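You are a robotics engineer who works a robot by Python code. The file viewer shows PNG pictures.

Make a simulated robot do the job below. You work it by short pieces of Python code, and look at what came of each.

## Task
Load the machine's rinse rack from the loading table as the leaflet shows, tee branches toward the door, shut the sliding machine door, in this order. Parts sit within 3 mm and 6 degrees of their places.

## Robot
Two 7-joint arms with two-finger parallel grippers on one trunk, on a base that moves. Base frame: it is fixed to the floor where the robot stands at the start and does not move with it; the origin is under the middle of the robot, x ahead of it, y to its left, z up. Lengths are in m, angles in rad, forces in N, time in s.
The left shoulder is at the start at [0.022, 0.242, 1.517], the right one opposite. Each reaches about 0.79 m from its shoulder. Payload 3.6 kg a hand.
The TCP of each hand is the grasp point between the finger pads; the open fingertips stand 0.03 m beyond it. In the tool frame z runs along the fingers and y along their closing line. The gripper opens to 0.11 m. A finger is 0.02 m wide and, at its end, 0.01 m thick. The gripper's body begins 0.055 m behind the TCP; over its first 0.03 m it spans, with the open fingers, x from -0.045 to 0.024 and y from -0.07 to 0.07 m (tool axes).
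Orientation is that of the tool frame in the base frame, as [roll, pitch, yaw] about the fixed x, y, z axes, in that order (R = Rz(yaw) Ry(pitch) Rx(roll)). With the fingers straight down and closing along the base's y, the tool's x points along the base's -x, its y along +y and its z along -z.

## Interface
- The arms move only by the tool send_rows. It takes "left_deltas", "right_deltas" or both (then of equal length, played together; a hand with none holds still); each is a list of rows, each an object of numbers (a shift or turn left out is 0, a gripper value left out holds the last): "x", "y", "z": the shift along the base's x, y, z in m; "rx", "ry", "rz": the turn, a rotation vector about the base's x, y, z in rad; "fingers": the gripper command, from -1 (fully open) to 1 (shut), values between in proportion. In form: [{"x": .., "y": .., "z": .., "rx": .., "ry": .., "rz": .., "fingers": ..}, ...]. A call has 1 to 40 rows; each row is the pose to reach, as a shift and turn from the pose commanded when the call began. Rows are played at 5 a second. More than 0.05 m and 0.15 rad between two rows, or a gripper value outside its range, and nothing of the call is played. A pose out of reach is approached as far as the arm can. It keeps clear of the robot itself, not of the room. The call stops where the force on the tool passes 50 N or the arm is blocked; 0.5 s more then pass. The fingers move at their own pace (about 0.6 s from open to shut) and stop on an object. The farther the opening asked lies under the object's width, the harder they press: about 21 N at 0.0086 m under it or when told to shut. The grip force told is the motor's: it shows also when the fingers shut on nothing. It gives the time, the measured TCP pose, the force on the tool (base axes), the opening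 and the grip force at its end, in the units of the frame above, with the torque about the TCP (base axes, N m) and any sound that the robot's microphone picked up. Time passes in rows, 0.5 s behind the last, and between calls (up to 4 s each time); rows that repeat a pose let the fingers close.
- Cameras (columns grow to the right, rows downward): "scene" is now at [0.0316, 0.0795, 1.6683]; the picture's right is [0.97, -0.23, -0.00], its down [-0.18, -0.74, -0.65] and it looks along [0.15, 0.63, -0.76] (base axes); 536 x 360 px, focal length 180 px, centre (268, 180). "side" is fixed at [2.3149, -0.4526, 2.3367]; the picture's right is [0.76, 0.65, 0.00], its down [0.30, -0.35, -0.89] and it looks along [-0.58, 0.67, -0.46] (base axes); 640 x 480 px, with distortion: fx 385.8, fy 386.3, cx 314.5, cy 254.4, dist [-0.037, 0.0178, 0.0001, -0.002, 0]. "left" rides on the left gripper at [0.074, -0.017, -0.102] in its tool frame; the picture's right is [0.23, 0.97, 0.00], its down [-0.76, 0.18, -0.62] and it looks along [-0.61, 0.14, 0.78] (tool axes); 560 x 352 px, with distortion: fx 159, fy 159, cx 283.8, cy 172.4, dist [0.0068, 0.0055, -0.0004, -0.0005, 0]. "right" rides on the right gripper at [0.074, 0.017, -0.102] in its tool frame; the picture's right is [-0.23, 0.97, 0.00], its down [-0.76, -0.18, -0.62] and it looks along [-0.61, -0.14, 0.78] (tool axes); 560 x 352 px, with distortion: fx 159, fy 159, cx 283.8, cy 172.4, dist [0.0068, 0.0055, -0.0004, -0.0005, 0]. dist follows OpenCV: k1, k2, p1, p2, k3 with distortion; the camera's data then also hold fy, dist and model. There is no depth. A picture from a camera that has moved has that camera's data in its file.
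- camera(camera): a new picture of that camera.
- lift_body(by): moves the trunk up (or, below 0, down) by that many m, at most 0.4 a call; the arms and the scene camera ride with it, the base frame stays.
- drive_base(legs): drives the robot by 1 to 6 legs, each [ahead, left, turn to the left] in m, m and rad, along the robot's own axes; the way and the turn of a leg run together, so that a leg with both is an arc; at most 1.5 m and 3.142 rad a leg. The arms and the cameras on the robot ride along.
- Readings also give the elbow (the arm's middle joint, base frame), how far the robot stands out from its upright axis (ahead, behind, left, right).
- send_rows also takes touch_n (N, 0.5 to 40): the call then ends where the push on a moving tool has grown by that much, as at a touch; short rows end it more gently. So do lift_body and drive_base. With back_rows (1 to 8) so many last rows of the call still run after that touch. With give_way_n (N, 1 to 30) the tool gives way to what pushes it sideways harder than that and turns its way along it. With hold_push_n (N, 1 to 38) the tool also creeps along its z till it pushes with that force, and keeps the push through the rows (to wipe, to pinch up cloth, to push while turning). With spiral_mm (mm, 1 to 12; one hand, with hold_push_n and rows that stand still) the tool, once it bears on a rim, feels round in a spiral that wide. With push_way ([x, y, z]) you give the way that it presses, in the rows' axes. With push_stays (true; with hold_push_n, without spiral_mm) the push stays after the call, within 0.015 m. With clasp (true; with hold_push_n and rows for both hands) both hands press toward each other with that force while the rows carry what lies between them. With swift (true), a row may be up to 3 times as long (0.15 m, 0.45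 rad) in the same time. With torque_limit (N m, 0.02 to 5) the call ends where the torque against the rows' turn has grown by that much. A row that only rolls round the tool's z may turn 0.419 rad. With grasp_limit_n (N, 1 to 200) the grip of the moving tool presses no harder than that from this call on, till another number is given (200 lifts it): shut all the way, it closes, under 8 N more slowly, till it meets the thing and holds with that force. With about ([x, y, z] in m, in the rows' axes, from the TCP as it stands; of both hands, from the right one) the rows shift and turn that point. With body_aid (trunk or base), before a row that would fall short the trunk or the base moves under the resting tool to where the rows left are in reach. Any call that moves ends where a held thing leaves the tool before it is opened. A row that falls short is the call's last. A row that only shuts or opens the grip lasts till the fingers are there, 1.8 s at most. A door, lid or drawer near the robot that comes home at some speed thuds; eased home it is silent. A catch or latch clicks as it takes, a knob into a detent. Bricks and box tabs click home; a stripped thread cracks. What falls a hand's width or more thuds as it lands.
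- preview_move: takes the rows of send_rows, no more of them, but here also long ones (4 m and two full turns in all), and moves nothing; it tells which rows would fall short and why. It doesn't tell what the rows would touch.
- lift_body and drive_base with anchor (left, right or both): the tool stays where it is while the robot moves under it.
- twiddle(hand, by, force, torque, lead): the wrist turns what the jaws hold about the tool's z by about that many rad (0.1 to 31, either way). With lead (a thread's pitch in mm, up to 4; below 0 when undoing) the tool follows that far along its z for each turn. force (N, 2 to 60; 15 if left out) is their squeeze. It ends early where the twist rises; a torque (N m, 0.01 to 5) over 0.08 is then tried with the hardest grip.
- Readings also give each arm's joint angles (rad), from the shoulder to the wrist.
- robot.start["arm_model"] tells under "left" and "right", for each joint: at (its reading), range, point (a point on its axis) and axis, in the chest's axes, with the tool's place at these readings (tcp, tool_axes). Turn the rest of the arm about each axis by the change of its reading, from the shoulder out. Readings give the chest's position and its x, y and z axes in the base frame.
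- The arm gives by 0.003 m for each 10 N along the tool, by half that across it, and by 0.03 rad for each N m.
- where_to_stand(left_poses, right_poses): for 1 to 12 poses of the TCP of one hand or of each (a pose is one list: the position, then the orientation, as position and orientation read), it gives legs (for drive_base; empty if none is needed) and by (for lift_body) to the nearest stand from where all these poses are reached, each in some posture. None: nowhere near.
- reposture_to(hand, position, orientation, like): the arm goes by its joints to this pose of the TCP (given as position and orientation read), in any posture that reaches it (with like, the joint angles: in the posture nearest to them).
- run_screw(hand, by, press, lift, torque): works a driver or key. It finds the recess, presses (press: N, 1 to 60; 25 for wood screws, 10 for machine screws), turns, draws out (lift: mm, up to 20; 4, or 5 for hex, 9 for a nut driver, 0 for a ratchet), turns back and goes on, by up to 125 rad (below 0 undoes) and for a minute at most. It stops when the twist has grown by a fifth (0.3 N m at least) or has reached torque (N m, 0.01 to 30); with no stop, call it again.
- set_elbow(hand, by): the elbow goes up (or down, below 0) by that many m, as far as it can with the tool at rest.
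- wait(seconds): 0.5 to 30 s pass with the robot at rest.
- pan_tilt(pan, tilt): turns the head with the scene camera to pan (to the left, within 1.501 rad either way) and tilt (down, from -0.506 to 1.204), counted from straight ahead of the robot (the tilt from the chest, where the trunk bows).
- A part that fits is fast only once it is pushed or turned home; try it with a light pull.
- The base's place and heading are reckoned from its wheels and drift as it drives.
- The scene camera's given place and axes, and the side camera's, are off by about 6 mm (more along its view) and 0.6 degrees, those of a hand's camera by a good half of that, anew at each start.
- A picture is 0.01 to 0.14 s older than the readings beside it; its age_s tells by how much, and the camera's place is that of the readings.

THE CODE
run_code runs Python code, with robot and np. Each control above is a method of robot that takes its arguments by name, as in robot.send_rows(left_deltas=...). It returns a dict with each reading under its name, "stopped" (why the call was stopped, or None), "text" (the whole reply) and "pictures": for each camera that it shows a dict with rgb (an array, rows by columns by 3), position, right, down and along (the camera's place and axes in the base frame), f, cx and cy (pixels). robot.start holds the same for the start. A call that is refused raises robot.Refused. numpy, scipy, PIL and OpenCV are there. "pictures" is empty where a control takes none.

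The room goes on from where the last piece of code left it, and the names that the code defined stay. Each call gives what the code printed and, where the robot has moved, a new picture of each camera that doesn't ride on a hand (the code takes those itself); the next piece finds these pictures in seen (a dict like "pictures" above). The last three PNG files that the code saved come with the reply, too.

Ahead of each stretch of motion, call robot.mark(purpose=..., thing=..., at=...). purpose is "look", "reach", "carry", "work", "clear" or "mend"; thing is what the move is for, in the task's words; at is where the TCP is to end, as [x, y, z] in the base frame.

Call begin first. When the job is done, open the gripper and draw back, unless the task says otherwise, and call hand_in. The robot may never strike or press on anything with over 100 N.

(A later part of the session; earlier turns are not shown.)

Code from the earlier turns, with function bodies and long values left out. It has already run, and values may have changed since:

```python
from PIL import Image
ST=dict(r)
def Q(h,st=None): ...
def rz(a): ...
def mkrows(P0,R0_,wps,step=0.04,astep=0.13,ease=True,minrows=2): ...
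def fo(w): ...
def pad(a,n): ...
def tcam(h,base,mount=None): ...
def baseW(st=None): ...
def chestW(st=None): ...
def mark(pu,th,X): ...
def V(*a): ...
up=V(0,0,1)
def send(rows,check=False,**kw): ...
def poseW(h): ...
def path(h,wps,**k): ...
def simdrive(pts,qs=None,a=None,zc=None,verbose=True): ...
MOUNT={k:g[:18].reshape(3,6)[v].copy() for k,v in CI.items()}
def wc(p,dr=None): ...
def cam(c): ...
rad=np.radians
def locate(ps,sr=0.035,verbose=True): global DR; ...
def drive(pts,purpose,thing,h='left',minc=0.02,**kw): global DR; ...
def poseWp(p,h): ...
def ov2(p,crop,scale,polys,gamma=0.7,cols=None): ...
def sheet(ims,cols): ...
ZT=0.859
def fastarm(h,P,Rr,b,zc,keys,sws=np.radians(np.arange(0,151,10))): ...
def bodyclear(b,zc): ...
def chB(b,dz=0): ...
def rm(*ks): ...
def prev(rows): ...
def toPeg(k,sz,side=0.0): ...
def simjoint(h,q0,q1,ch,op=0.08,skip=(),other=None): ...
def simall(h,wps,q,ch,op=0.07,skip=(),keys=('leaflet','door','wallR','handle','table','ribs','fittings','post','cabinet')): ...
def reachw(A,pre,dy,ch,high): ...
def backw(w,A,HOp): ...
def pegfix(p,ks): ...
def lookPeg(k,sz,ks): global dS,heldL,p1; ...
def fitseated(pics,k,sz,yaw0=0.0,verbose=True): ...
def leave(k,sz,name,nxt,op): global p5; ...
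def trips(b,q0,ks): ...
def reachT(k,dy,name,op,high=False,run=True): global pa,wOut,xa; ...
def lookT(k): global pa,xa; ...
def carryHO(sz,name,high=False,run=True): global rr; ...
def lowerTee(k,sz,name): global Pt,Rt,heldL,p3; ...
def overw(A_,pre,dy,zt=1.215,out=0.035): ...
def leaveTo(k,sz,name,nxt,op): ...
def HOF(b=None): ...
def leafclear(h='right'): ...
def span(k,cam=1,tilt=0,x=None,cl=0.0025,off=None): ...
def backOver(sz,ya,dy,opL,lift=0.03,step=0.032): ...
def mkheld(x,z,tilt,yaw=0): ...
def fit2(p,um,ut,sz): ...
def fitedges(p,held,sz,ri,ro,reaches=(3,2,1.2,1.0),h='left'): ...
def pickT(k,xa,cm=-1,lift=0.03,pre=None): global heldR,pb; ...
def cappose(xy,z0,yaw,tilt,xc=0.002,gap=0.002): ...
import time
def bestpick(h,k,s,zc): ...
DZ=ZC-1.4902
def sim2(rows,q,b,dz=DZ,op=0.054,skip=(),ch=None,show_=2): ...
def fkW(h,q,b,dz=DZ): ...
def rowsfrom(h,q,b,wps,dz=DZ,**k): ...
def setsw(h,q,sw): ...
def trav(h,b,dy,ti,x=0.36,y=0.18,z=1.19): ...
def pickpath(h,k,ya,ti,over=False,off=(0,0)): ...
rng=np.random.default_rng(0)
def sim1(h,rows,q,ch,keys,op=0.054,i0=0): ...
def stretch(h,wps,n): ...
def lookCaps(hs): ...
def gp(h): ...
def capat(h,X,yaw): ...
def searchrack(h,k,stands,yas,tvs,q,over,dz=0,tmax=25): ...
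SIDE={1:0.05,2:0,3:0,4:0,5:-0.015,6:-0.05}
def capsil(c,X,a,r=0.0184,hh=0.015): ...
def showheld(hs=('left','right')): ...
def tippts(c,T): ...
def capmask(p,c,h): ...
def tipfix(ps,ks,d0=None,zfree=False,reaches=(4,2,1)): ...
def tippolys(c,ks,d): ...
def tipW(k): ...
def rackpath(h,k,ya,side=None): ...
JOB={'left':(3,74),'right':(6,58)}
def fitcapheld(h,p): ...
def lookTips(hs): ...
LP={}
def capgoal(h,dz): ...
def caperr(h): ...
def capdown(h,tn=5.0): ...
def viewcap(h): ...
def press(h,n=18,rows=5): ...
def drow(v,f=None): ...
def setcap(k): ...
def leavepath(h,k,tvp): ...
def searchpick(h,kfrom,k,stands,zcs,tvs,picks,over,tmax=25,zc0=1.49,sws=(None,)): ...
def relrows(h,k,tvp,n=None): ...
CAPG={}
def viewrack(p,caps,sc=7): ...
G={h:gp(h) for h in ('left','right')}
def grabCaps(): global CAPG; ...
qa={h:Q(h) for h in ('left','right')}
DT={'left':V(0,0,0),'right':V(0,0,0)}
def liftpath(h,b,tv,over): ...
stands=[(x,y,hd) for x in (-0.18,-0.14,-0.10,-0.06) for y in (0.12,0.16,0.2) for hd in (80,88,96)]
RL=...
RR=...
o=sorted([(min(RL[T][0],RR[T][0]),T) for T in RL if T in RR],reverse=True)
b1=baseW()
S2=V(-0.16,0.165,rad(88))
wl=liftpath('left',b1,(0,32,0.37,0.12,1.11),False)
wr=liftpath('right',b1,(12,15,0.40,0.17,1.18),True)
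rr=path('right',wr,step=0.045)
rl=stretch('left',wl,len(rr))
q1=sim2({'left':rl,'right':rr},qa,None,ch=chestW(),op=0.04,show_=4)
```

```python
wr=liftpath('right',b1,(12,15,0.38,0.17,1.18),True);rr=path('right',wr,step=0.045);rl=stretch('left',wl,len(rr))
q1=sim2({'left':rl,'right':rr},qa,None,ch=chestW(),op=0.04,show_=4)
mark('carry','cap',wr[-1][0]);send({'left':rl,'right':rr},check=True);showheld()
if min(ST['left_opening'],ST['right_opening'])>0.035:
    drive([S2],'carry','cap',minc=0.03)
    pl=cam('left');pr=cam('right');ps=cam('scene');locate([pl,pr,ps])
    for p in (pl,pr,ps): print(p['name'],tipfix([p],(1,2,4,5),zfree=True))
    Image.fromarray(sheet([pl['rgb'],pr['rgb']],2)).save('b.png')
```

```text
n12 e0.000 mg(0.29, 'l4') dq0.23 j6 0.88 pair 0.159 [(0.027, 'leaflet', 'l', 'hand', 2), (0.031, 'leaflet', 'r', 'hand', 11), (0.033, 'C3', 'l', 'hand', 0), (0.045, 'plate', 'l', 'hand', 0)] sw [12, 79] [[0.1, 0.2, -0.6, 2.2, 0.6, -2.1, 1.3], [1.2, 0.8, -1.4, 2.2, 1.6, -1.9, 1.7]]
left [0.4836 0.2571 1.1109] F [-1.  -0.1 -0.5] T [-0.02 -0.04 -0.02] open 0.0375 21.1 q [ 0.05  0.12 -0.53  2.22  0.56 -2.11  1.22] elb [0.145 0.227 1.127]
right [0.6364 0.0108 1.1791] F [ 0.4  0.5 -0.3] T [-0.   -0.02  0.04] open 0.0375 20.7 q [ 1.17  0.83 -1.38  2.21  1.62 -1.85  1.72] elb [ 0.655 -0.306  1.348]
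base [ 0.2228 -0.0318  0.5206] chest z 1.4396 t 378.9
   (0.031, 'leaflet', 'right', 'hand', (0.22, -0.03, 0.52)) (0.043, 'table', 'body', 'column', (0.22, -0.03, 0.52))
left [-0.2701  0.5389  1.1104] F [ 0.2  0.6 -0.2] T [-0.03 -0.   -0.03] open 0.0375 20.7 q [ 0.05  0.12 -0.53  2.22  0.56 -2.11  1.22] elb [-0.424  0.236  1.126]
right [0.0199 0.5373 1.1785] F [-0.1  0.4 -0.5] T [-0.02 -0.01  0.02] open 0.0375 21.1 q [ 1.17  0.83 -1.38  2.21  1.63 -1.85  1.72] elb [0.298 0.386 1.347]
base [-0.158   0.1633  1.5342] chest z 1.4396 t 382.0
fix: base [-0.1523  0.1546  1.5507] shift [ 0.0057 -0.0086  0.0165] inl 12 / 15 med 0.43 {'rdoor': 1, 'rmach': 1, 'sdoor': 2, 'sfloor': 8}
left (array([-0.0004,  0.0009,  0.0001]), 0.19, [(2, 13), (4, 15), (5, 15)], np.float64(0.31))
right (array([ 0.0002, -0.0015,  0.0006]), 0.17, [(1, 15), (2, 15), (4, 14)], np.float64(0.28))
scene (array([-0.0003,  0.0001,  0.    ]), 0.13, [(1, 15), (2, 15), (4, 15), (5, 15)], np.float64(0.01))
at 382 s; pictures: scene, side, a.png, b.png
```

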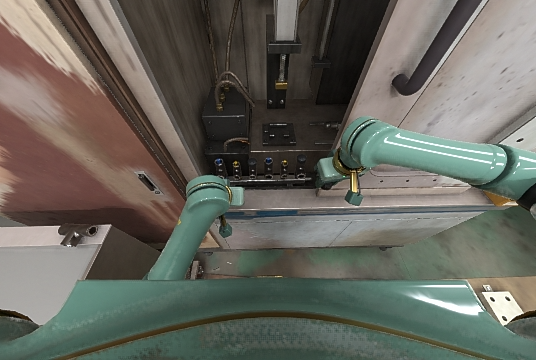

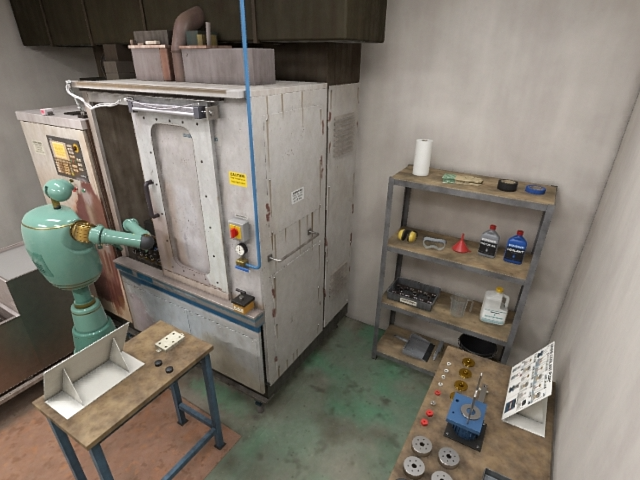

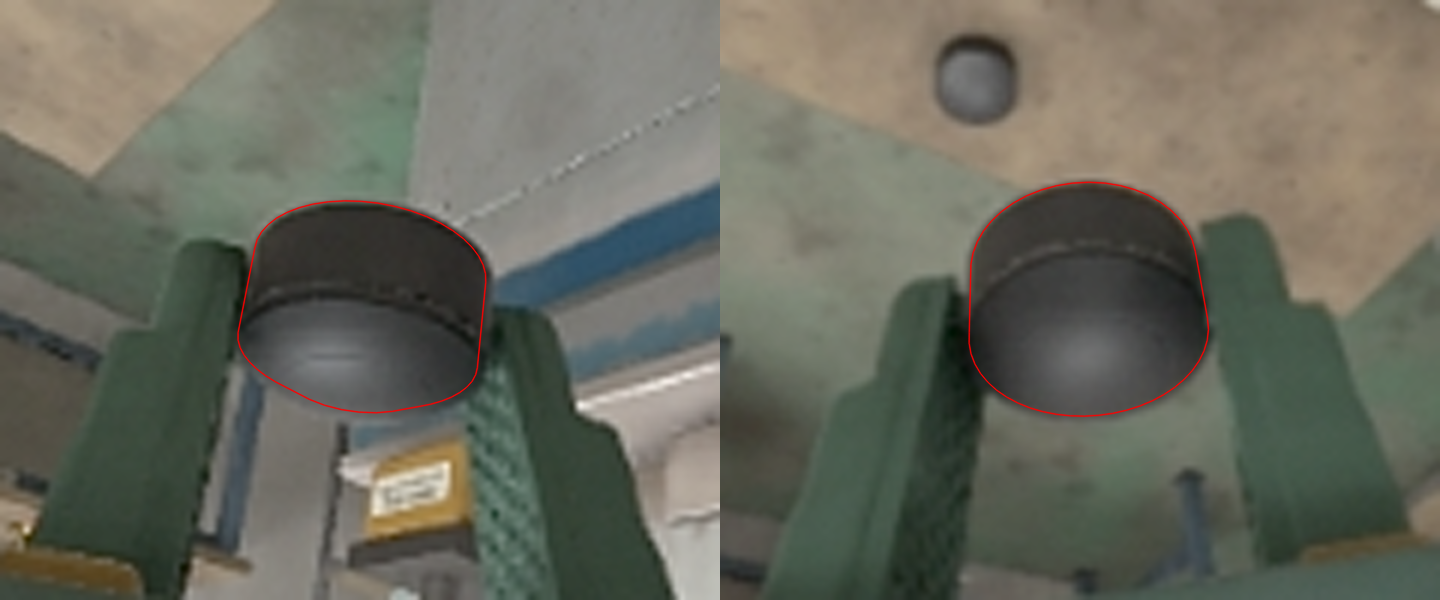

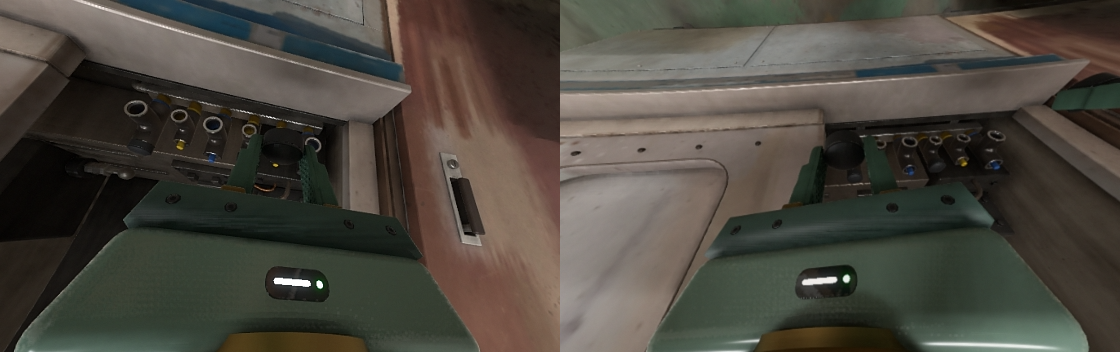

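```python
CAPPED={3,6}
def lookTips(hs):
    ims=[]
    for h in hs:
        k=JOB[h][0];p=cam(h);LP[h]=p;ks=[j for j in range(1,7) if abs(j-k)<=3 and j not in CAPPED]
        r_=tipfix([p],ks,d0=DT[h],zfree=True)
        DT[h]=r_[0];P,Rr=poseWp(p,h);print(h,'tips',r_,'cap over tip',P+Rr@CAPG[h][0]-tipW(k)-DT[h],'alone',tipfix([p],[k],d0=DT[h],zfree=False)[0])
        c=wc(p);S=capsil(tcam(h,p,MOUNT[h]),*CAPG[h]);m=S.mean(0).astype(int)
        ims.append(ov2(c,(m[0]-110,m[1]-100,m[0]+110,m[1]+40),4,[S]+tippolys(c,ks,DT[h])))
    Image.fromarray(sheet(ims,2)).save('a.png')
JOB={'left':(1,111),'right':(4,92)};qa={h:Q(h) for h in ('left','right')}
wl=rackpath('left',*JOB['left']);wr=rackpath('right',*JOB['right'])
rr=path('right',wr[:2],step=0.04);rl=stretch('left',wl[:2],len(rr))
q=sim2({'left':rl,'right':rr},qa,None,ch=chestW(),op=0.04,show_=6)
q=sim2({'left':mkrows(*wl[1],wl[2:]),'right':mkrows(*wr[1],wr[2:])},q,None,ch=chestW(),op=0.052,show_=6,skip=('R1','R4','R1b','R4b','peg1','peg4'))
print(prev({'left':rl,'right':rr}))
```

```text
n9 e0.000 mg(0.32, 'r2') dq0.27 j6 1.52 pair 0.019 [(0.012, 'hose', 'l', 'hand', 8), (0.016, 'post', 'l', 'hand', 8), (0.028, 'wallL', 'l', 'hand', 8), (0.037, 'peg1', 'l', 'hand', 8), (0.037, 'peg4', 'r', 'hand', 8), (0.042, 'R4', 'r', 'hand', 8)] sw [16, 68] [[0.6, 0.1, -0.4, 1.4, 0.5, -1.8, 1.3], [1.2, -0.1, -1.3, 0.7, 1.4, -1.5, 1.2]]
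  n3 e0.000 mg(0.26, 'r2') dq0.08 j6 1.38 pair 0.063 [(0.01, 'hose', 'l', 'hand', 0), (0.013, 'block', 'l', 'hand', 2), (0.014, 'K3', 'r', 'hand', 2), (0.016, 'post', 'l', 'hand', 2), (0.026, 'R5', 'r', 'hand', 2), (0.027, 'R3', 'r', 'hand', 2)] sw [19, 68] [[0.6, 0.1, -0.4, 1.3, 0.4, -1.7, 1.3], [1.2, -0.1, -1.4, 0.6, 1.3, -1.4, 1.1]]
every row is in reach
at 382 s; pictures: scene, side
```

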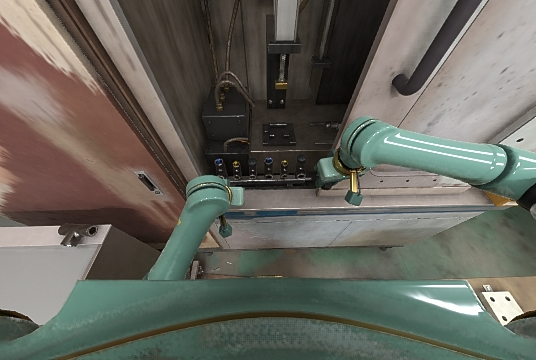

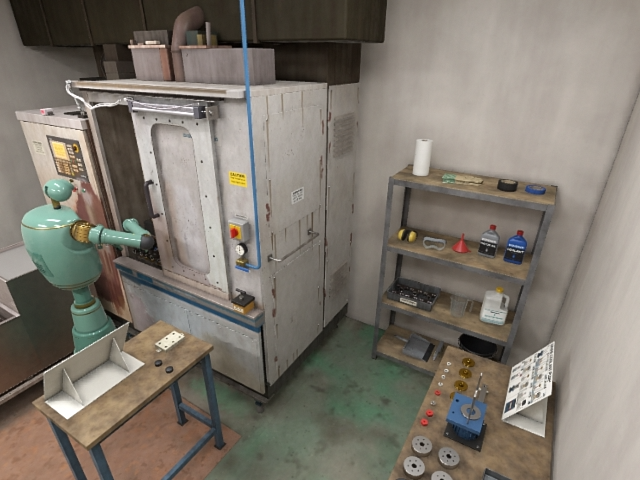

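```python
wr=rackpath('right',*JOB['right'],side=0.03);wl=rackpath('left',*JOB['left'],side=0.04)
rr=path('right',wr[:2],step=0.036);rl=path('left',wl[:2],step=0.04)
q=sim2({'left':rl,'right':rr},qa,None,ch=chestW(),op=0.04,show_=6);print(len(rl),len(rr))
i_=sim1('left',rl[:-1],qa['left'],chestW(),('post','wallL','cabinet'),0.04)[2];print(i_)
assert i_[4][0]>0.014
mark('carry','cap',wl[1][0]);send({'left':rl,'right':rr},check=True)
lookTips(('left','right'))
```

```text
n9 e0.000 mg(0.32, 'r2') dq0.27 j6 1.52 pair 0.063 [(0.012, 'hose', 'l', 'hand', 6), (0.016, 'post', 'l', 'hand', 6), (0.028, 'wallL', 'l', 'hand', 6), (0.037, 'peg1', 'l', 'hand', 6), (0.037, 'peg4', 'r', 'hand', 8), (0.042, 'R4', 'r', 'hand', 8)] sw [16, 68] [[0.6, 0.1, -0.4, 1.4, 0.5, -1.8, 1.3], [1.2, -0.1, -1.3, 0.7, 1.4, -1.5, 1.2]]
7 9
(0.0, 0.35, 1.9, 0.14, (0.018, 'post', 'hand', 5), 14)
left [-0.3426  0.7277  1.1058] F [-0.3  0.4  0. ] T [-0.01  0.01 -0.02] open 0.0375 20.3 q [ 0.57  0.08 -0.35  1.45  0.48 -1.84  1.27] elb [-0.406  0.371  1.185]
right [-0.1441  0.733   1.1063] F [-0.2 -0.5 -0.9] T [0.   0.02 0.  ] open 0.0375 20.8 q [ 1.2  -0.07 -1.34  0.77  1.38 -1.53  1.25] elb [0.043 0.467 1.327]
base [-0.1518  0.1547  1.5487] chest z 1.4406 t 384.9
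left tips (array([-0.0014,  0.0001, -0.0002]), 0.14, [(1, 15), (2, 13)], np.float64(0.12)) cap over tip [ 0.0029 -0.0016  0.0316] alone [-0.0012 -0.0001  0.    ]
right tips (array([-0.0001, -0.0012,  0.0005]), 0.18, [(1, 13), (2, 12), (4, 10), (5, 12)], np.float64(0.37)) cap over tip [-0.0007 -0.0018  0.0311] alone [ 0.    -0.001  0.   ]
at 385 s; pictures: scene, side, a.png
```

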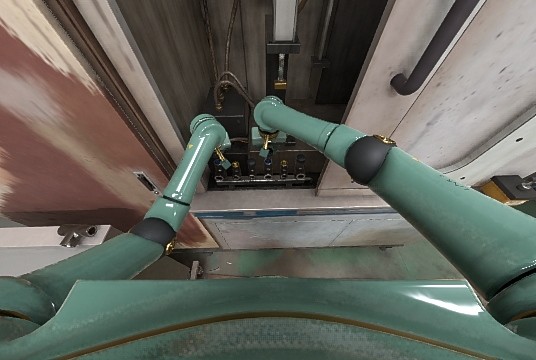

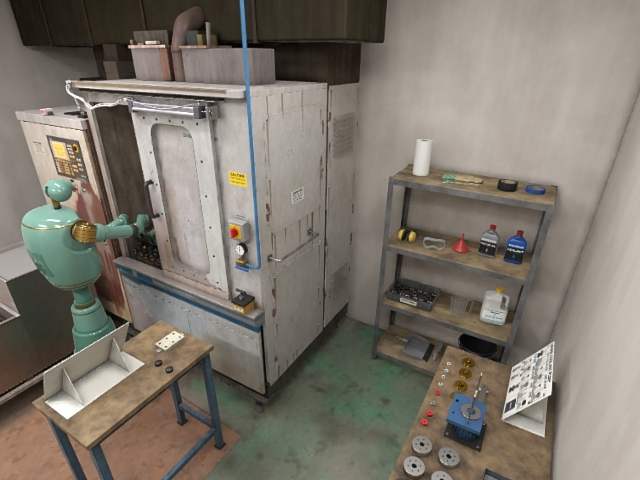

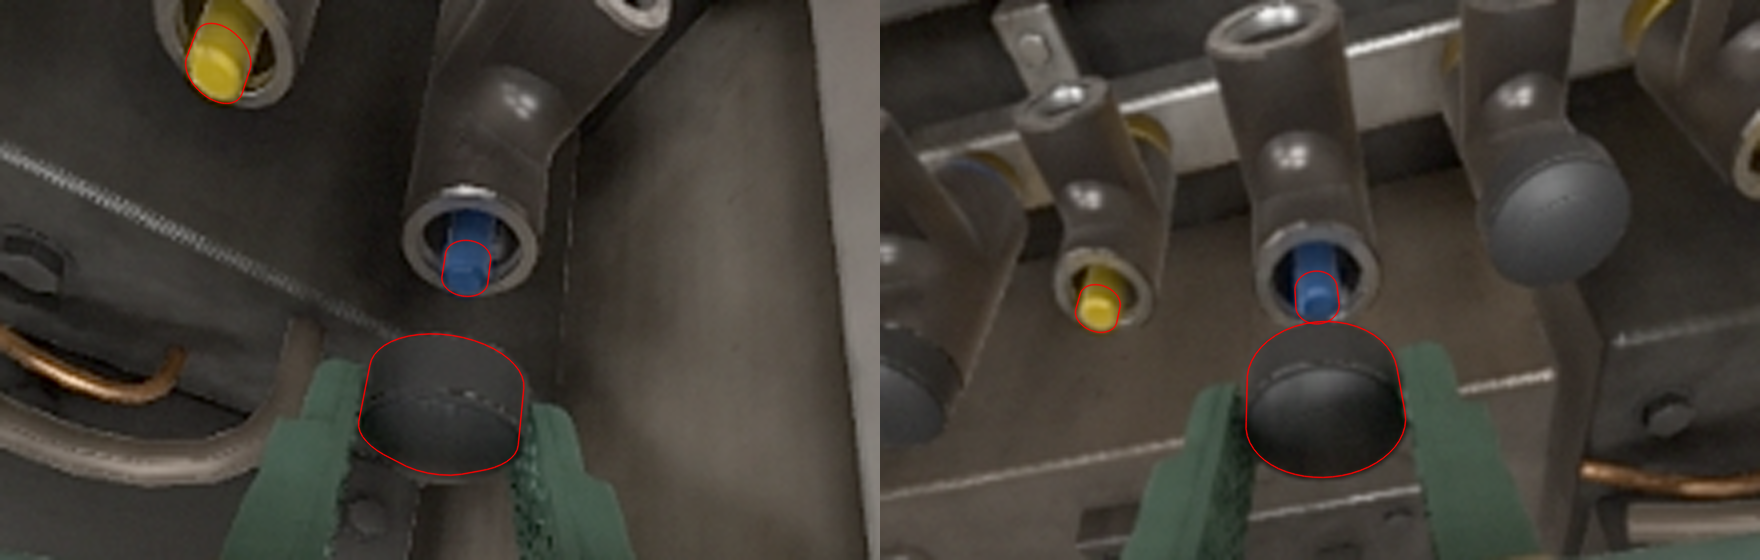

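```python
def putCaps():
    mark('carry','cap',capgoal('left',-0.011)[0])
    send({h:path(h,[capgoal(h,0.006)],step=0.015) for h in JOB})
    for h in JOB: print(h,caperr(h))
    rows={h:[capgoal(h,z)+(None,) for z in [0.002,-0.003,-0.008,-0.0135]] for h in JOB}
    send(rows,touch_n=6.0)
    for h in JOB: print(h,caperr(h))
    Image.fromarray(sheet([viewcap('left'),viewcap('right')],2)[:,:1900]).save('a.png')
putCaps()
```

```text
left [-0.3441  0.7289  1.0823] F [-0.  -0.7  0.2] T [0.   0.01 0.02] open 0.0375 21.0 q [ 0.56  0.09 -0.38  1.39  0.44 -1.74  1.26] elb [-0.408  0.369  1.186]
right [-0.1437  0.7358  1.0814] F [ 0.6  0.5 -0.4] T [-0.   -0.01 -0.01] open 0.0375 21.0 q [ 1.18 -0.12 -1.34  0.65  1.34 -1.44  1.17] elb [0.031 0.459 1.32 ]
base [-0.1518  0.1547  1.5487] chest z 1.4406 t 386.0
left [ 0.0012 -0.0003  0.0081]
right [-0.0003  0.0011  0.0062]
left [-0.3458  0.7303  1.061 ] F [1.2 1.5 4.7] T [ 0.11 -0.1  -0.02] open 0.0375 20.8 q [ 0.56  0.1  -0.41  1.33  0.42 -1.66  1.24] elb [-0.411  0.368  1.184]
right [-0.1433  0.7359  1.0632] F [-1.4  1.7  4.1] T [ 0.09  0.04 -0.03] open 0.0375 21.1 q [ 1.16 -0.16 -1.35  0.56  1.31 -1.37  1.11] elb [0.018 0.454 1.316]
base [-0.1518  0.1547  1.5487] chest z 1.4391 t 387.2
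left [-0.0005  0.0011 -0.0131]
right [ 0.0002  0.0012 -0.012 ]
at 387 s; pictures: scene, side, a.png
```

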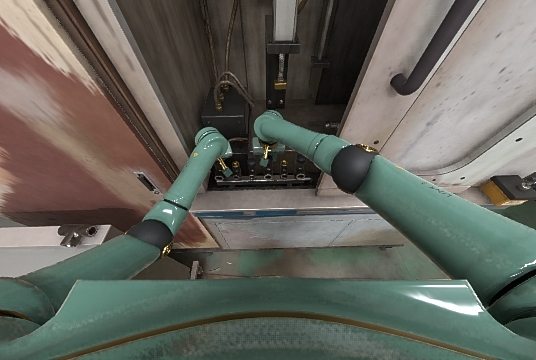

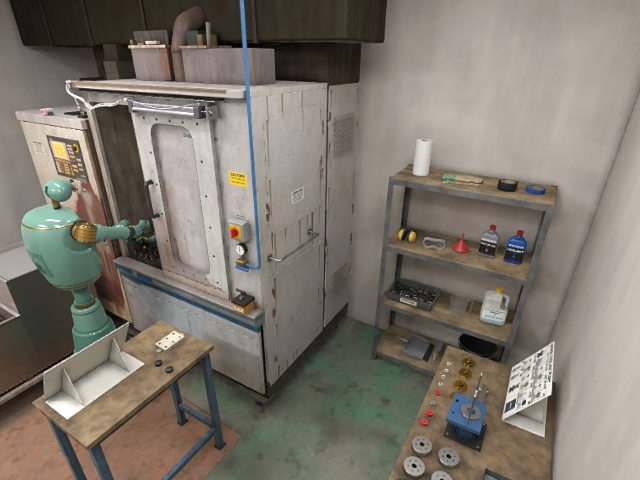

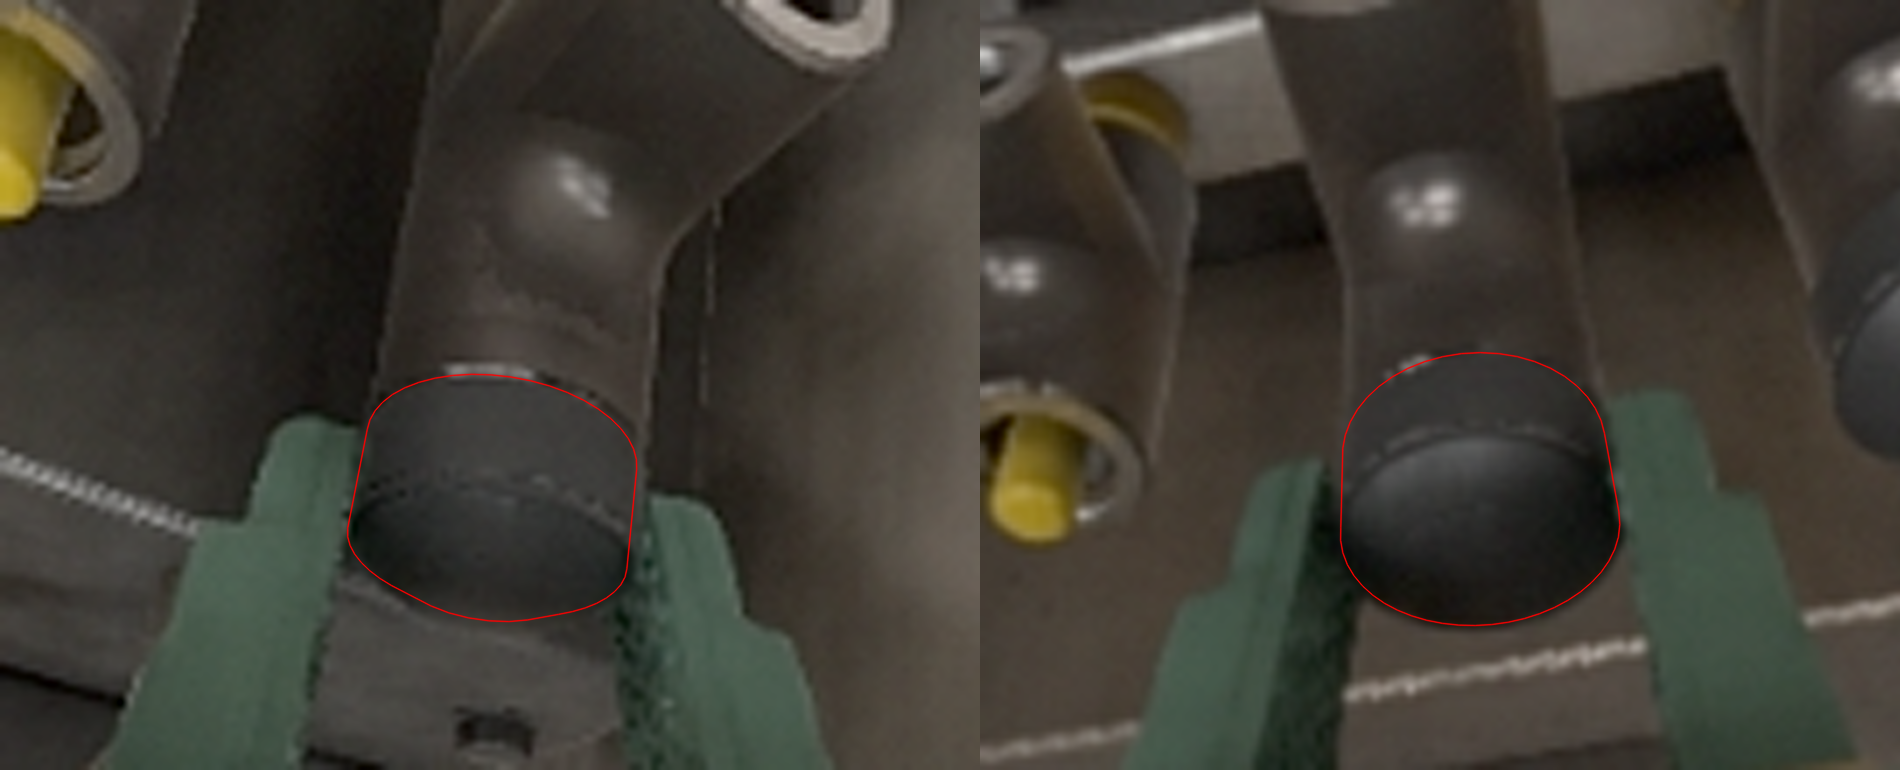

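```python
b0=baseW();qa={h:Q(h) for h in ('left','right')};SIDE[1]=0.04;SIDE[4]=0.02
stands=[(x,y,hd) for x in (0.225,) for y in (-0.08,-0.04,0.0,0.04) for hd in (12,18,24,30)]
stands=[T for T in stands if bodyclear(V(T[0],T[1],rad(T[2])),1.44)>0.03];print(len(stands))
def searchpick2(h,kfrom,k,stands,tvs,picks,over,tmax=25,sws=(None,)):
    LQ={};zc=1.44;dz=DZ
    for tv in tvs:
        rows=path(h,leavepath(h,kfrom,trav(h,b0,*tv)),step=0.045);q1,s1,i1=sim1(h,rows,qa[h],chestW(),('door','handle','cabinet'),0.054)
        if s1>0.8: LQ[tv]=(q1,s1,i1,len(rows))
    res={};t0=time.time();print(h,len(LQ),'of',len(tvs));n=0
    while time.time()-t0<tmax:
        T=stands[rng.integers(len(stands))];tv=list(LQ)[rng.integers(len(LQ))];pk=picks[rng.integers(len(picks))];b=V(T[0],T[1],rad(T[2]));q1,s1,i1,n1=LQ[tv]
        wp=pickpath(h,k,*pk,over=False);sh=np.r_[b[:2],zc]+rz(b[2])@V(0.034,0.242 if h=='left' else -0.242,0)
        if np.linalg.norm(wp[-1][0]-0.1897*wp[-1][1][:,2]-sh)>0.588: continue
        r_=fastarm(h,*wp[-1],b,zc,('leaflet',))
        if r_ is None or r_[0]<0.025: continue
        sw=sws[rng.integers(len(sws))]
        if sw: q1=setsw(h,{h:q1},sw)[h]
        a=fkW(h,q1,b,dz)
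        if over: wp=[(V(wp[-1][0][0],wp[-1][0][1],min(1.08,a[0][2]-0.04)),wp[-1][1]),(wp[-1][0]+0.05*up,wp[-1][1]),wp[-1]]
        rows=[a+(None,)]+mkrows(*a,wp,step=0.045);q2,s2,i2=sim1(h,rows,q1,chB(b,dz),('leaflet',),0.054);n+=1
        r_=(round(min(s1,s2)-0.004*(n1+len(rows))-0.15*bool(sw),3),n1,len(rows),tv,pk,sw,i2)
        if T not in res or r_[0]>res[T][0]: res[T]=r_
    print(n);return res
tvs=[(dy,15,x,y,z) for dy in (10,30) for x in (0.37,0.39) for y in (0.14,0.2,0.26) for z in (1.19,1.21)]
R4_=searchpick2('right',4,4,stands,tvs,[(ya,ti) for ya in (15,30,45,60) for ti in (12,18,24)],True,tmax=30,sws=(None,None,95))
tvl=[(dy,32,x,y,z) for dy in (0,-20) for x in (0.38,) for y in (0.1,0.15) for z in (1.11,)]
L3=searchpick2('left',1,3,stands,tvl,[(ya,ti) for ya in (-25,-32,-40) for ti in (25,32,36)],False,tmax=15)
o=sorted([(min(R4_[k][0],L3[k][0]),k) for k in R4_ if k in L3],reverse=True)
for s,k in o[:8]: print(s,k,R4_[k],'\n        ',L3[k])
```

```text
16
right 22 of 24
285
left 4 of 4
384
0.387 (0.225, -0.04, 24) (0.387, 11, 13, (30, 15, 0.37, 0.2, 1.21), (45, 18), 95, (0.0, 0.24, 0.73, 0.23, (0.019, 'leaflet', 'fore', 12), 90)) 
         (0.981, 8, 11, (0, 32, 0.38, 0.1, 1.11), (-32, 36), None, (0.0, 0.21, 0.55, 0.33, (0.04, 'leaflet', 'hand', 7), 39))
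0.346 (0.225, 0.04, 18) (0.346, 13, 13, (30, 15, 0.37, 0.26, 1.21), (45, 18), 95, (0.0, 0.25, 0.71, 0.2, (0.018, 'leaflet', 'fore', 12), 94)) 
         (1.018, 8, 11, (0, 32, 0.38, 0.1, 1.11), (-32, 36), None, (0.0, 0.17, 0.53, 0.32, (0.042, 'leaflet', 'hand', 7), 39))
-0.009 (0.225, 0.0, 18) (-0.009, 10, 13, (10, 15, 0.39, 0.2, 1.19), (30, 18), 95, (0.0, 0.31, 0.77, 0.23, (0.007, 'leaflet', 'fore', 12), 88)) 
         (1.124, 8, 11, (0, 32, 0.38, 0.1, 1.11), (-32, 36), None, (0.0, 0.29, 0.59, 0.29, (0.04, 'leaflet', 'hand', 7), 39))
-0.375 (0.225, 0.04, 12) (-0.375, 10, 13, (30, 15, 0.39, 0.2, 1.19), (45, 24), 95, (0.0, 0.33, 0.61, 0.22, (-0.004, 'leaflet', 'fore', 12), 87)) 
         (1.128, 8, 10, (0, 32, 0.38, 0.15, 1.11), (-32, 32), None, (0.0, 0.27, 0.73, 0.29, (0.039, 'leaflet', 'hand', 6), 33))
at 387 s; pictures: none, as the robot has not moved
```

```python
stands=[(0.225,y,hd) for y in (-0.04,0.0,0.04,0.08) for hd in (16,20,24,28)]
stands=[T for T in stands if bodyclear(V(T[0],T[1],rad(T[2])),1.44)>0.03]
tvs=[(dy,15,x,y,z) for dy in (10,30) for x in (0.37,0.39) for y in (0.14,0.2) for z in (1.19,1.21)]
R4_=searchpick2('right',4,4,stands,tvs,[(ya,ti) for ya in (15,30,45,60) for ti in (12,18,24)],True,tmax=35,sws=(100,110,120))
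L3=searchpick2('left',1,3,stands,tvl,[(ya,ti) for ya in (-25,-32,-40) for ti in (32,36)],False,tmax=12)
o=sorted([(min(R4_[k][0],L3[k][0]),k) for k in R4_ if k in L3],reverse=True)
for s,k in o[:8]: print(s,k,R4_[k],'\n        ',L3[k])
print(sorted([(v[0],k) for k,v in R4_.items()]),sorted([(v[0],k) for k,v in L3.items()]))
```

```text
right 16 of 16
281
left 4 of 4
303
0.721 (0.225, -0.04, 24) (0.721, 11, 13, (10, 15, 0.37, 0.2, 1.21), (60, 24), 120, (0.0, 0.2, 0.46, 0.23, (0.029, 'leaflet', 'fore', 12), 109)) 
         (0.981, 8, 11, (0, 32, 0.38, 0.1, 1.11), (-32, 36), None, (0.0, 0.21, 0.55, 0.33, (0.04, 'leaflet', 'hand', 7), 39))
0.695 (0.225, 0.0, 20) (0.695, 9, 13, (30, 15, 0.37, 0.14, 1.19), (45, 18), 120, (0.0, 0.28, 0.59, 0.21, (0.028, 'leaflet', 'fore', 12), 113)) 
         (1.053, 8, 11, (0, 32, 0.38, 0.1, 1.11), (-32, 36), None, (0.0, 0.23, 0.56, 0.31, (0.041, 'leaflet', 'hand', 7), 39))
0.562 (0.225, 0.04, 16) (0.562, 10, 12, (30, 15, 0.39, 0.2, 1.19), (30, 18), 120, (0.0, 0.19, 0.57, 0.21, (0.024, 'leaflet', 'fore', 11), 119)) 
         (1.053, 8, 11, (0, 32, 0.38, 0.15, 1.11), (-32, 32), None, (0.0, 0.17, 0.66, 0.31, (0.039, 'leaflet', 'hand', 7), 34))
0.191 (0.225, -0.04, 20) (0.191, 10, 13, (30, 15, 0.39, 0.2, 1.19), (45, 24), 120, (0.0, 0.19, 0.47, 0.24, (0.013, 'leaflet', 'fore', 12), 112)) 
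         (1.124, 8, 11, (0, 32, 0.38, 0.15, 1.11), (-32, 36), None, (0.0, 0.28, 0.61, 0.29, (0.041, 'leaflet', 'hand', 7), 36))
0.099 (0.225, 0.0, 16) (0.099, 9, 12, (10, 15, 0.39, 0.14, 1.19), (45, 24), 120, (0.0, 0.32, 0.48, 0.23, (0.01, 'leaflet', 'fore', 11), 108)) 
         (1.122, 8, 10, (0, 32, 0.38, 0.1, 1.11), (-32, 36), None, (0.0, 0.33, 0.61, 0.29, (0.04, 'leaflet', 'hand', 6), 39))
[(0.099, (0.225, 0.0, 16)), (0.191, (0.225, -0.04, 20)), (0.562, (0.225, 0.04, 16)), (0.695, (0.225, 0.0, 20)), (0.721, (0.225, -0.04, 24)), (0.839, (0.225, 0.04, 20)), (0.847, (0.225, -0.04, 28)), (0.847, (0.225, 0.0, 24)), (0.851, (0.225, 0.08, 24)), (0.854, (0.225, 0.0, 28)), (0.854, (0.225, 0.04, 24)), (0.854, (0.225, 0.04, 28)), (0.854, (0.225, 0.08, 16)), (0.854, (0.225, 0.08, 20)), (0.854, (0.225, 0.08, 28))] [(0.981, (0.225, -0.04, 24)), (1.053, (0.225, 0.0, 20)), (1.053, (0.225, 0.04, 16)), (1.122, (0.225, 0.0, 16)), (1.124, (0.225, -0.04, 20)), (1.128, (0.225, -0.04, 16))]
at 387 s; pictures: none, as the robot has not moved
```

```python
stands=[(x,y,hd) for x in (0.2,0.225) for y in (0.0,0.05,0.1,0.14) for hd in (30,38,46,54)]
stands=[T for T in stands if bodyclear(V(T[0],T[1],rad(T[2])),1.44)>0.035];print(stands)
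tvs=[(dy,15,x,y,z) for dy in (10,30) for x in (0.37,0.39) for y in (0.14,0.2) for z in (1.19,)]
R4_=searchpick2('right',4,4,stands,tvs,[(ya,ti) for ya in (30,45,60,75) for ti in (15,22)],True,tmax=40)
for k,v in sorted(R4_.items(),key=lambda x:-x[1][0])[:12]: print(k,v)
stands=[(x,y,hd) for x in (0.2,0.225) for y in (0.0,0.05,0.1) for hd in (5,10,15)]
stands=[T for T in stands if bodyclear(V(T[0],T[1],rad(T[2])),1.44)>0.035];print(stands)
L3=searchpick2('left',1,3,stands,tvl,[(ya,ti) for ya in (-32,-40) for ti in (32,)],False,tmax=8)
for k,v in sorted(L3.items(),key=lambda x:-x[1][0])[:8]: print(k,v)
```

```text
[(0.2, 0.0, 30), (0.2, 0.0, 38), (0.2, 0.0, 46), (0.2, 0.0, 54), (0.2, 0.05, 30), (0.2, 0.05, 38), (0.2, 0.05, 46), (0.2, 0.05, 54), (0.2, 0.1, 30), (0.2, 0.1, 38), (0.2, 0.1, 46), (0.2, 0.1, 54), (0.2, 0.14, 30), (0.2, 0.14, 38), (0.225, 0.0, 30), (0.225, 0.0, 38), (0.225, 0.0, 46), (0.225, 0.0, 54), (0.225, 0.05, 30), (0.225, 0.05, 38), (0.225, 0.05, 46), (0.225, 0.05, 54), (0.225, 0.1, 30), (0.225, 0.1, 38), (0.225, 0.1, 46)]
right 8 of 8
765
(0.225, 0.05, 38) (0.997, 11, 12, (30, 15, 0.37, 0.2, 1.19), (45, 15), None, (0.0, 0.25, 0.89, 0.14, (0.045, 'leaflet', 'fore', 11), 88))
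(0.225, 0.0, 38) (0.997, 11, 12, (30, 15, 0.37, 0.2, 1.19), (45, 15), None, (0.0, 0.25, 0.94, 0.15, (0.04, 'leaflet', 'fore', 11), 82))
(0.2, 0.0, 46) (0.993, 11, 13, (30, 15, 0.37, 0.2, 1.19), (30, 15), None, (0.0, 0.25, 0.92, 0.16, (0.043, 'leaflet', 'hand', 9), 91))
(0.225, 0.0, 46) (0.993, 11, 13, (10, 15, 0.37, 0.2, 1.19), (30, 15), None, (0.0, 0.23, 0.95, 0.13, (0.038, 'leaflet', 'hand', 8), 91))
(0.2, 0.05, 38) (0.993, 11, 13, (30, 15, 0.37, 0.2, 1.19), (45, 15), None, (0.0, 0.25, 0.87, 0.14, (0.034, 'leaflet', 'fore', 12), 87))
(0.225, 0.1, 38) (0.993, 11, 13, (10, 15, 0.37, 0.2, 1.19), (45, 22), None, (0.0, 0.23, 0.64, 0.19, (0.04, 'leaflet', 'fore', 12), 99))
(0.225, 0.05, 46) (0.989, 11, 14, (10, 15, 0.37, 0.2, 1.19), (45, 22), None, (0.0, 0.23, 0.66, 0.15, (0.043, 'leaflet', 'hand', 8), 104))
(0.225, 0.0, 54) (0.989, 11, 14, (30, 15, 0.37, 0.2, 1.19), (45, 15), None, (0.0, 0.25, 0.77, 0.13, (0.052, 'leaflet', 'hand', 9), 105))
(0.2, 0.1, 38) (0.989, 11, 14, (10, 15, 0.37, 0.2, 1.19), (45, 15), None, (0.0, 0.23, 0.8, 0.19, (0.039, 'leaflet', 'fore', 13), 94))
(0.2, 0.05, 46) (0.989, 11, 14, (30, 15, 0.37, 0.2, 1.19), (45, 15), None, (0.0, 0.25, 0.77, 0.14, (0.052, 'leaflet', 'hand', 9), 100))
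(0.225, 0.1, 46) (0.985, 11, 15, (30, 15, 0.37, 0.2, 1.19), (45, 22), None, (0.0, 0.22, 0.54, 0.15, (0.043, 'leaflet', 'hand', 9), 114))
(0.2, 0.14, 38) (0.985, 11, 15, (10, 15, 0.37, 0.2, 1.19), (75, 22), None, (0.0, 0.23, 0.6, 0.29, (0.043, 'leaflet', 'fore', 14), 103))
[(0.2, 0.0, 5), (0.2, 0.0, 10), (0.2, 0.0, 15), (0.2, 0.05, 5), (0.2, 0.05, 10), (0.2, 0.05, 15), (0.2, 0.1, 10), (0.2, 0.1, 15), (0.225, 0.0, 5), (0.225, 0.0, 10), (0.225, 0.0, 15)]
left 4 of 4
232
(0.225, 0.0, 5) (1.132, 8, 9, (0, 32, 0.38, 0.15, 1.11), (-32, 32), None, (0.0, 0.28, 0.83, 0.24, (0.037, 'leaflet', 'hand', 5), 33))
(0.2, 0.0, 5) (1.132, 8, 9, (0, 32, 0.38, 0.15, 1.11), (-32, 32), None, (0.0, 0.28, 0.78, 0.26, (0.036, 'leaflet', 'hand', 5), 34))
(0.2, 0.05, 5) (1.132, 8, 9, (0, 32, 0.38, 0.1, 1.11), (-32, 32), None, (0.0, 0.33, 0.72, 0.29, (0.036, 'leaflet', 'hand', 5), 36))
(0.2, 0.0, 10) (1.128, 8, 10, (0, 32, 0.38, 0.15, 1.11), (-32, 32), None, (0.0, 0.28, 0.71, 0.28, (0.037, 'leaflet', 'hand', 6), 34))
(0.225, 0.0, 15) (1.128, 8, 10, (0, 32, 0.38, 0.15, 1.11), (-32, 32), None, (0.0, 0.28, 0.73, 0.29, (0.038, 'leaflet', 'hand', 6), 34))
(0.225, 0.0, 10) (1.128, 8, 10, (0, 32, 0.38, 0.15, 1.11), (-32, 32), None, (0.0, 0.28, 0.79, 0.25, (0.038, 'leaflet', 'hand', 6), 33))
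at 387 s; pictures: none, as the robot has not moved
```

```python
T3a=V(0.215,0.01,rad(12));T3b=V(0.215,0.015,rad(42))
tl=trav('left',b0,-5,32,0.38,0.13,1.11);tr=trav('right',b0,25,15,0.37,0.2,1.20)
def relrows(h,k,tvp,n=None):
    P,Rr=poseW(h);wp=leavepath(h,k,tvp);wp[-1]=wp[-1]+(fo(0.056),)
    return [(P+0.002*up,Rr,fo(0.050))]+(path(h,wp,step=0.045) if n is None else stretch(h,wp,n))
rr=relrows('right',4,tr);rl=relrows('left',1,tl,len(rr)-1)
setcap(1);setcap(4)
q1=sim2({'left':rl,'right':rr},qa,None,ch=chestW(),op=0.05,show_=9,skip=('R1','R4','R1b','R4b','K1','K4','peg1','peg4'))
print(simdrive([T3a],q1,b0,1.44,verbose=False)[:4]);print(simdrive([T3b],q1,T3a,1.44,verbose=False)[:3]);print(prev({'left':rl,'right':rr}))
```

```text
n12 e0.000 mg(0.24, 'r4') dq0.33 j6 1.39 pair 0.052 [(0.01, 'hose', 'l', 'hand', 0), (0.013, 'block', 'l', 'hand', 0), (0.015, 'post', 'l', 'hand', 0), (0.016, 'K3', 'r', 'hand', 0), (0.027, 'R5', 'r', 'hand', 0), (0.027, 'wallL', 'l', 'hand', 0), (0.029, 'R2', 'l', 'hand', 0), (0.029, 'R3', 'r', 'hand', 0), (0.029, 'peg5', 'r', 'hand', 0)] sw [10, 79] [[0.1, 0.1, -0.5, 2.2, 0.6, -2.1, 1.1], [1.1, 1.0, -1.3, 2.3, 1.7, -1.8, 1.4]]
[(0.037, 'door', 'left', 'hand', (-0.01, 0.16, 1.1)), (0.043, 'leaflet', 'right', 'hand', (0.21, 0.03, 0.27)), (0.051, 'handle', 'right', 'wrist', (-0.15, 0.15, 1.55)), (0.051, 'table', 'body', 'column', (0.21, 0.01, 0.21))]
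[(0.044, 'leaflet', 'right', 'hand', (0.22, 0.01, 0.21)), (0.051, 'table', 'body', 'column', (0.22, 0.01, 0.21)), (0.067, 'leg0', 'body', 'base', (0.22, 0.01, 0.27))]
every row is in reach
at 387 s; pictures: scene, side
```

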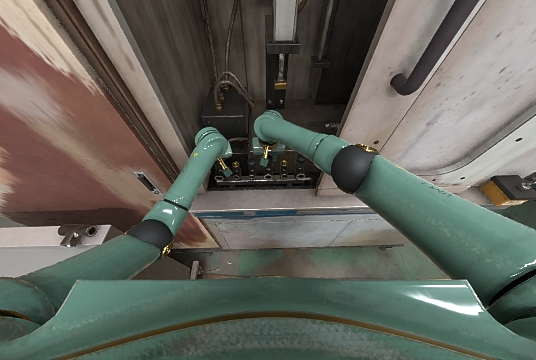

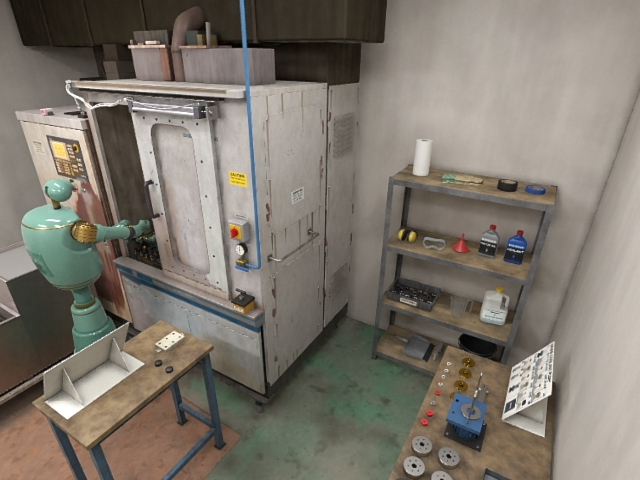

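```python
def split0(r_): return [(r_[0][0],r_[0][1],None)]+r_
mark('clear','cap',tl[0]);send({'left':split0(rl),'right':split0(rr)})
CAPG={};CAPPED={1,3,4,6}
pl=cam('left');pr=cam('right');Image.fromarray(viewrack(pl,CAPPED)).save('a.png');Image.fromarray(viewrack(pr,CAPPED)).save('b.png')
for k,sz in zip(range(1,7),'LSSLSL'): fitseated([pl,pr],k,sz)
```

```text
left [-0.2733  0.537   1.1078] F [ 0.6 -0.3 -0.1] T [-0.   -0.01  0.04] open 0.0557 0.1 q [ 0.07  0.16 -0.51  2.2   0.62 -2.05  1.13] elb [-0.429  0.229  1.129]
right [0.0555 0.5197 1.1986] F [-0.   0.5  0.2] T [-0.02  0.   -0.01] open 0.0564 0.1 q [ 1.16  0.98 -1.3   2.27  1.7  -1.78  1.36] elb [0.34  0.351 1.361]
base [-0.1519  0.1547  1.5487] chest z 1.4389 t 390.6
rack shift [-0.0008 -0.0004  0.0006]
rack shift [-0.0016 -0.0024  0.0002]
tee 1 shift [ 0.0001  0.0005 -0.0001] yaw -0.6 lean [1.6 0.2] res 0.28 180
tee 2 shift [-0.0004  0.0001  0.001 ] yaw 0.3 lean [ 0.9 -0.1] res 0.33 275
tee 3 shift [-0.0023  0.001   0.0017] yaw 2.6 lean [ 1.8 -1.2] res 0.31 154
tee 4 shift [ 0.0004 -0.0006 -0.0003] yaw -0.5 lean [ 0.1 -1.3] res 0.31 132
tee 5 shift [-0.0002 -0.0007  0.0012] yaw -1.2 lean [ 0.1 -0.6] res 0.24 215
tee 6 shift [-0.0007  0.0012  0.0008] yaw -0.2 lean [ 1.5 -0.7] res 0.25 267
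at 391 s; pictures: scene, side, a.png, b.png
```

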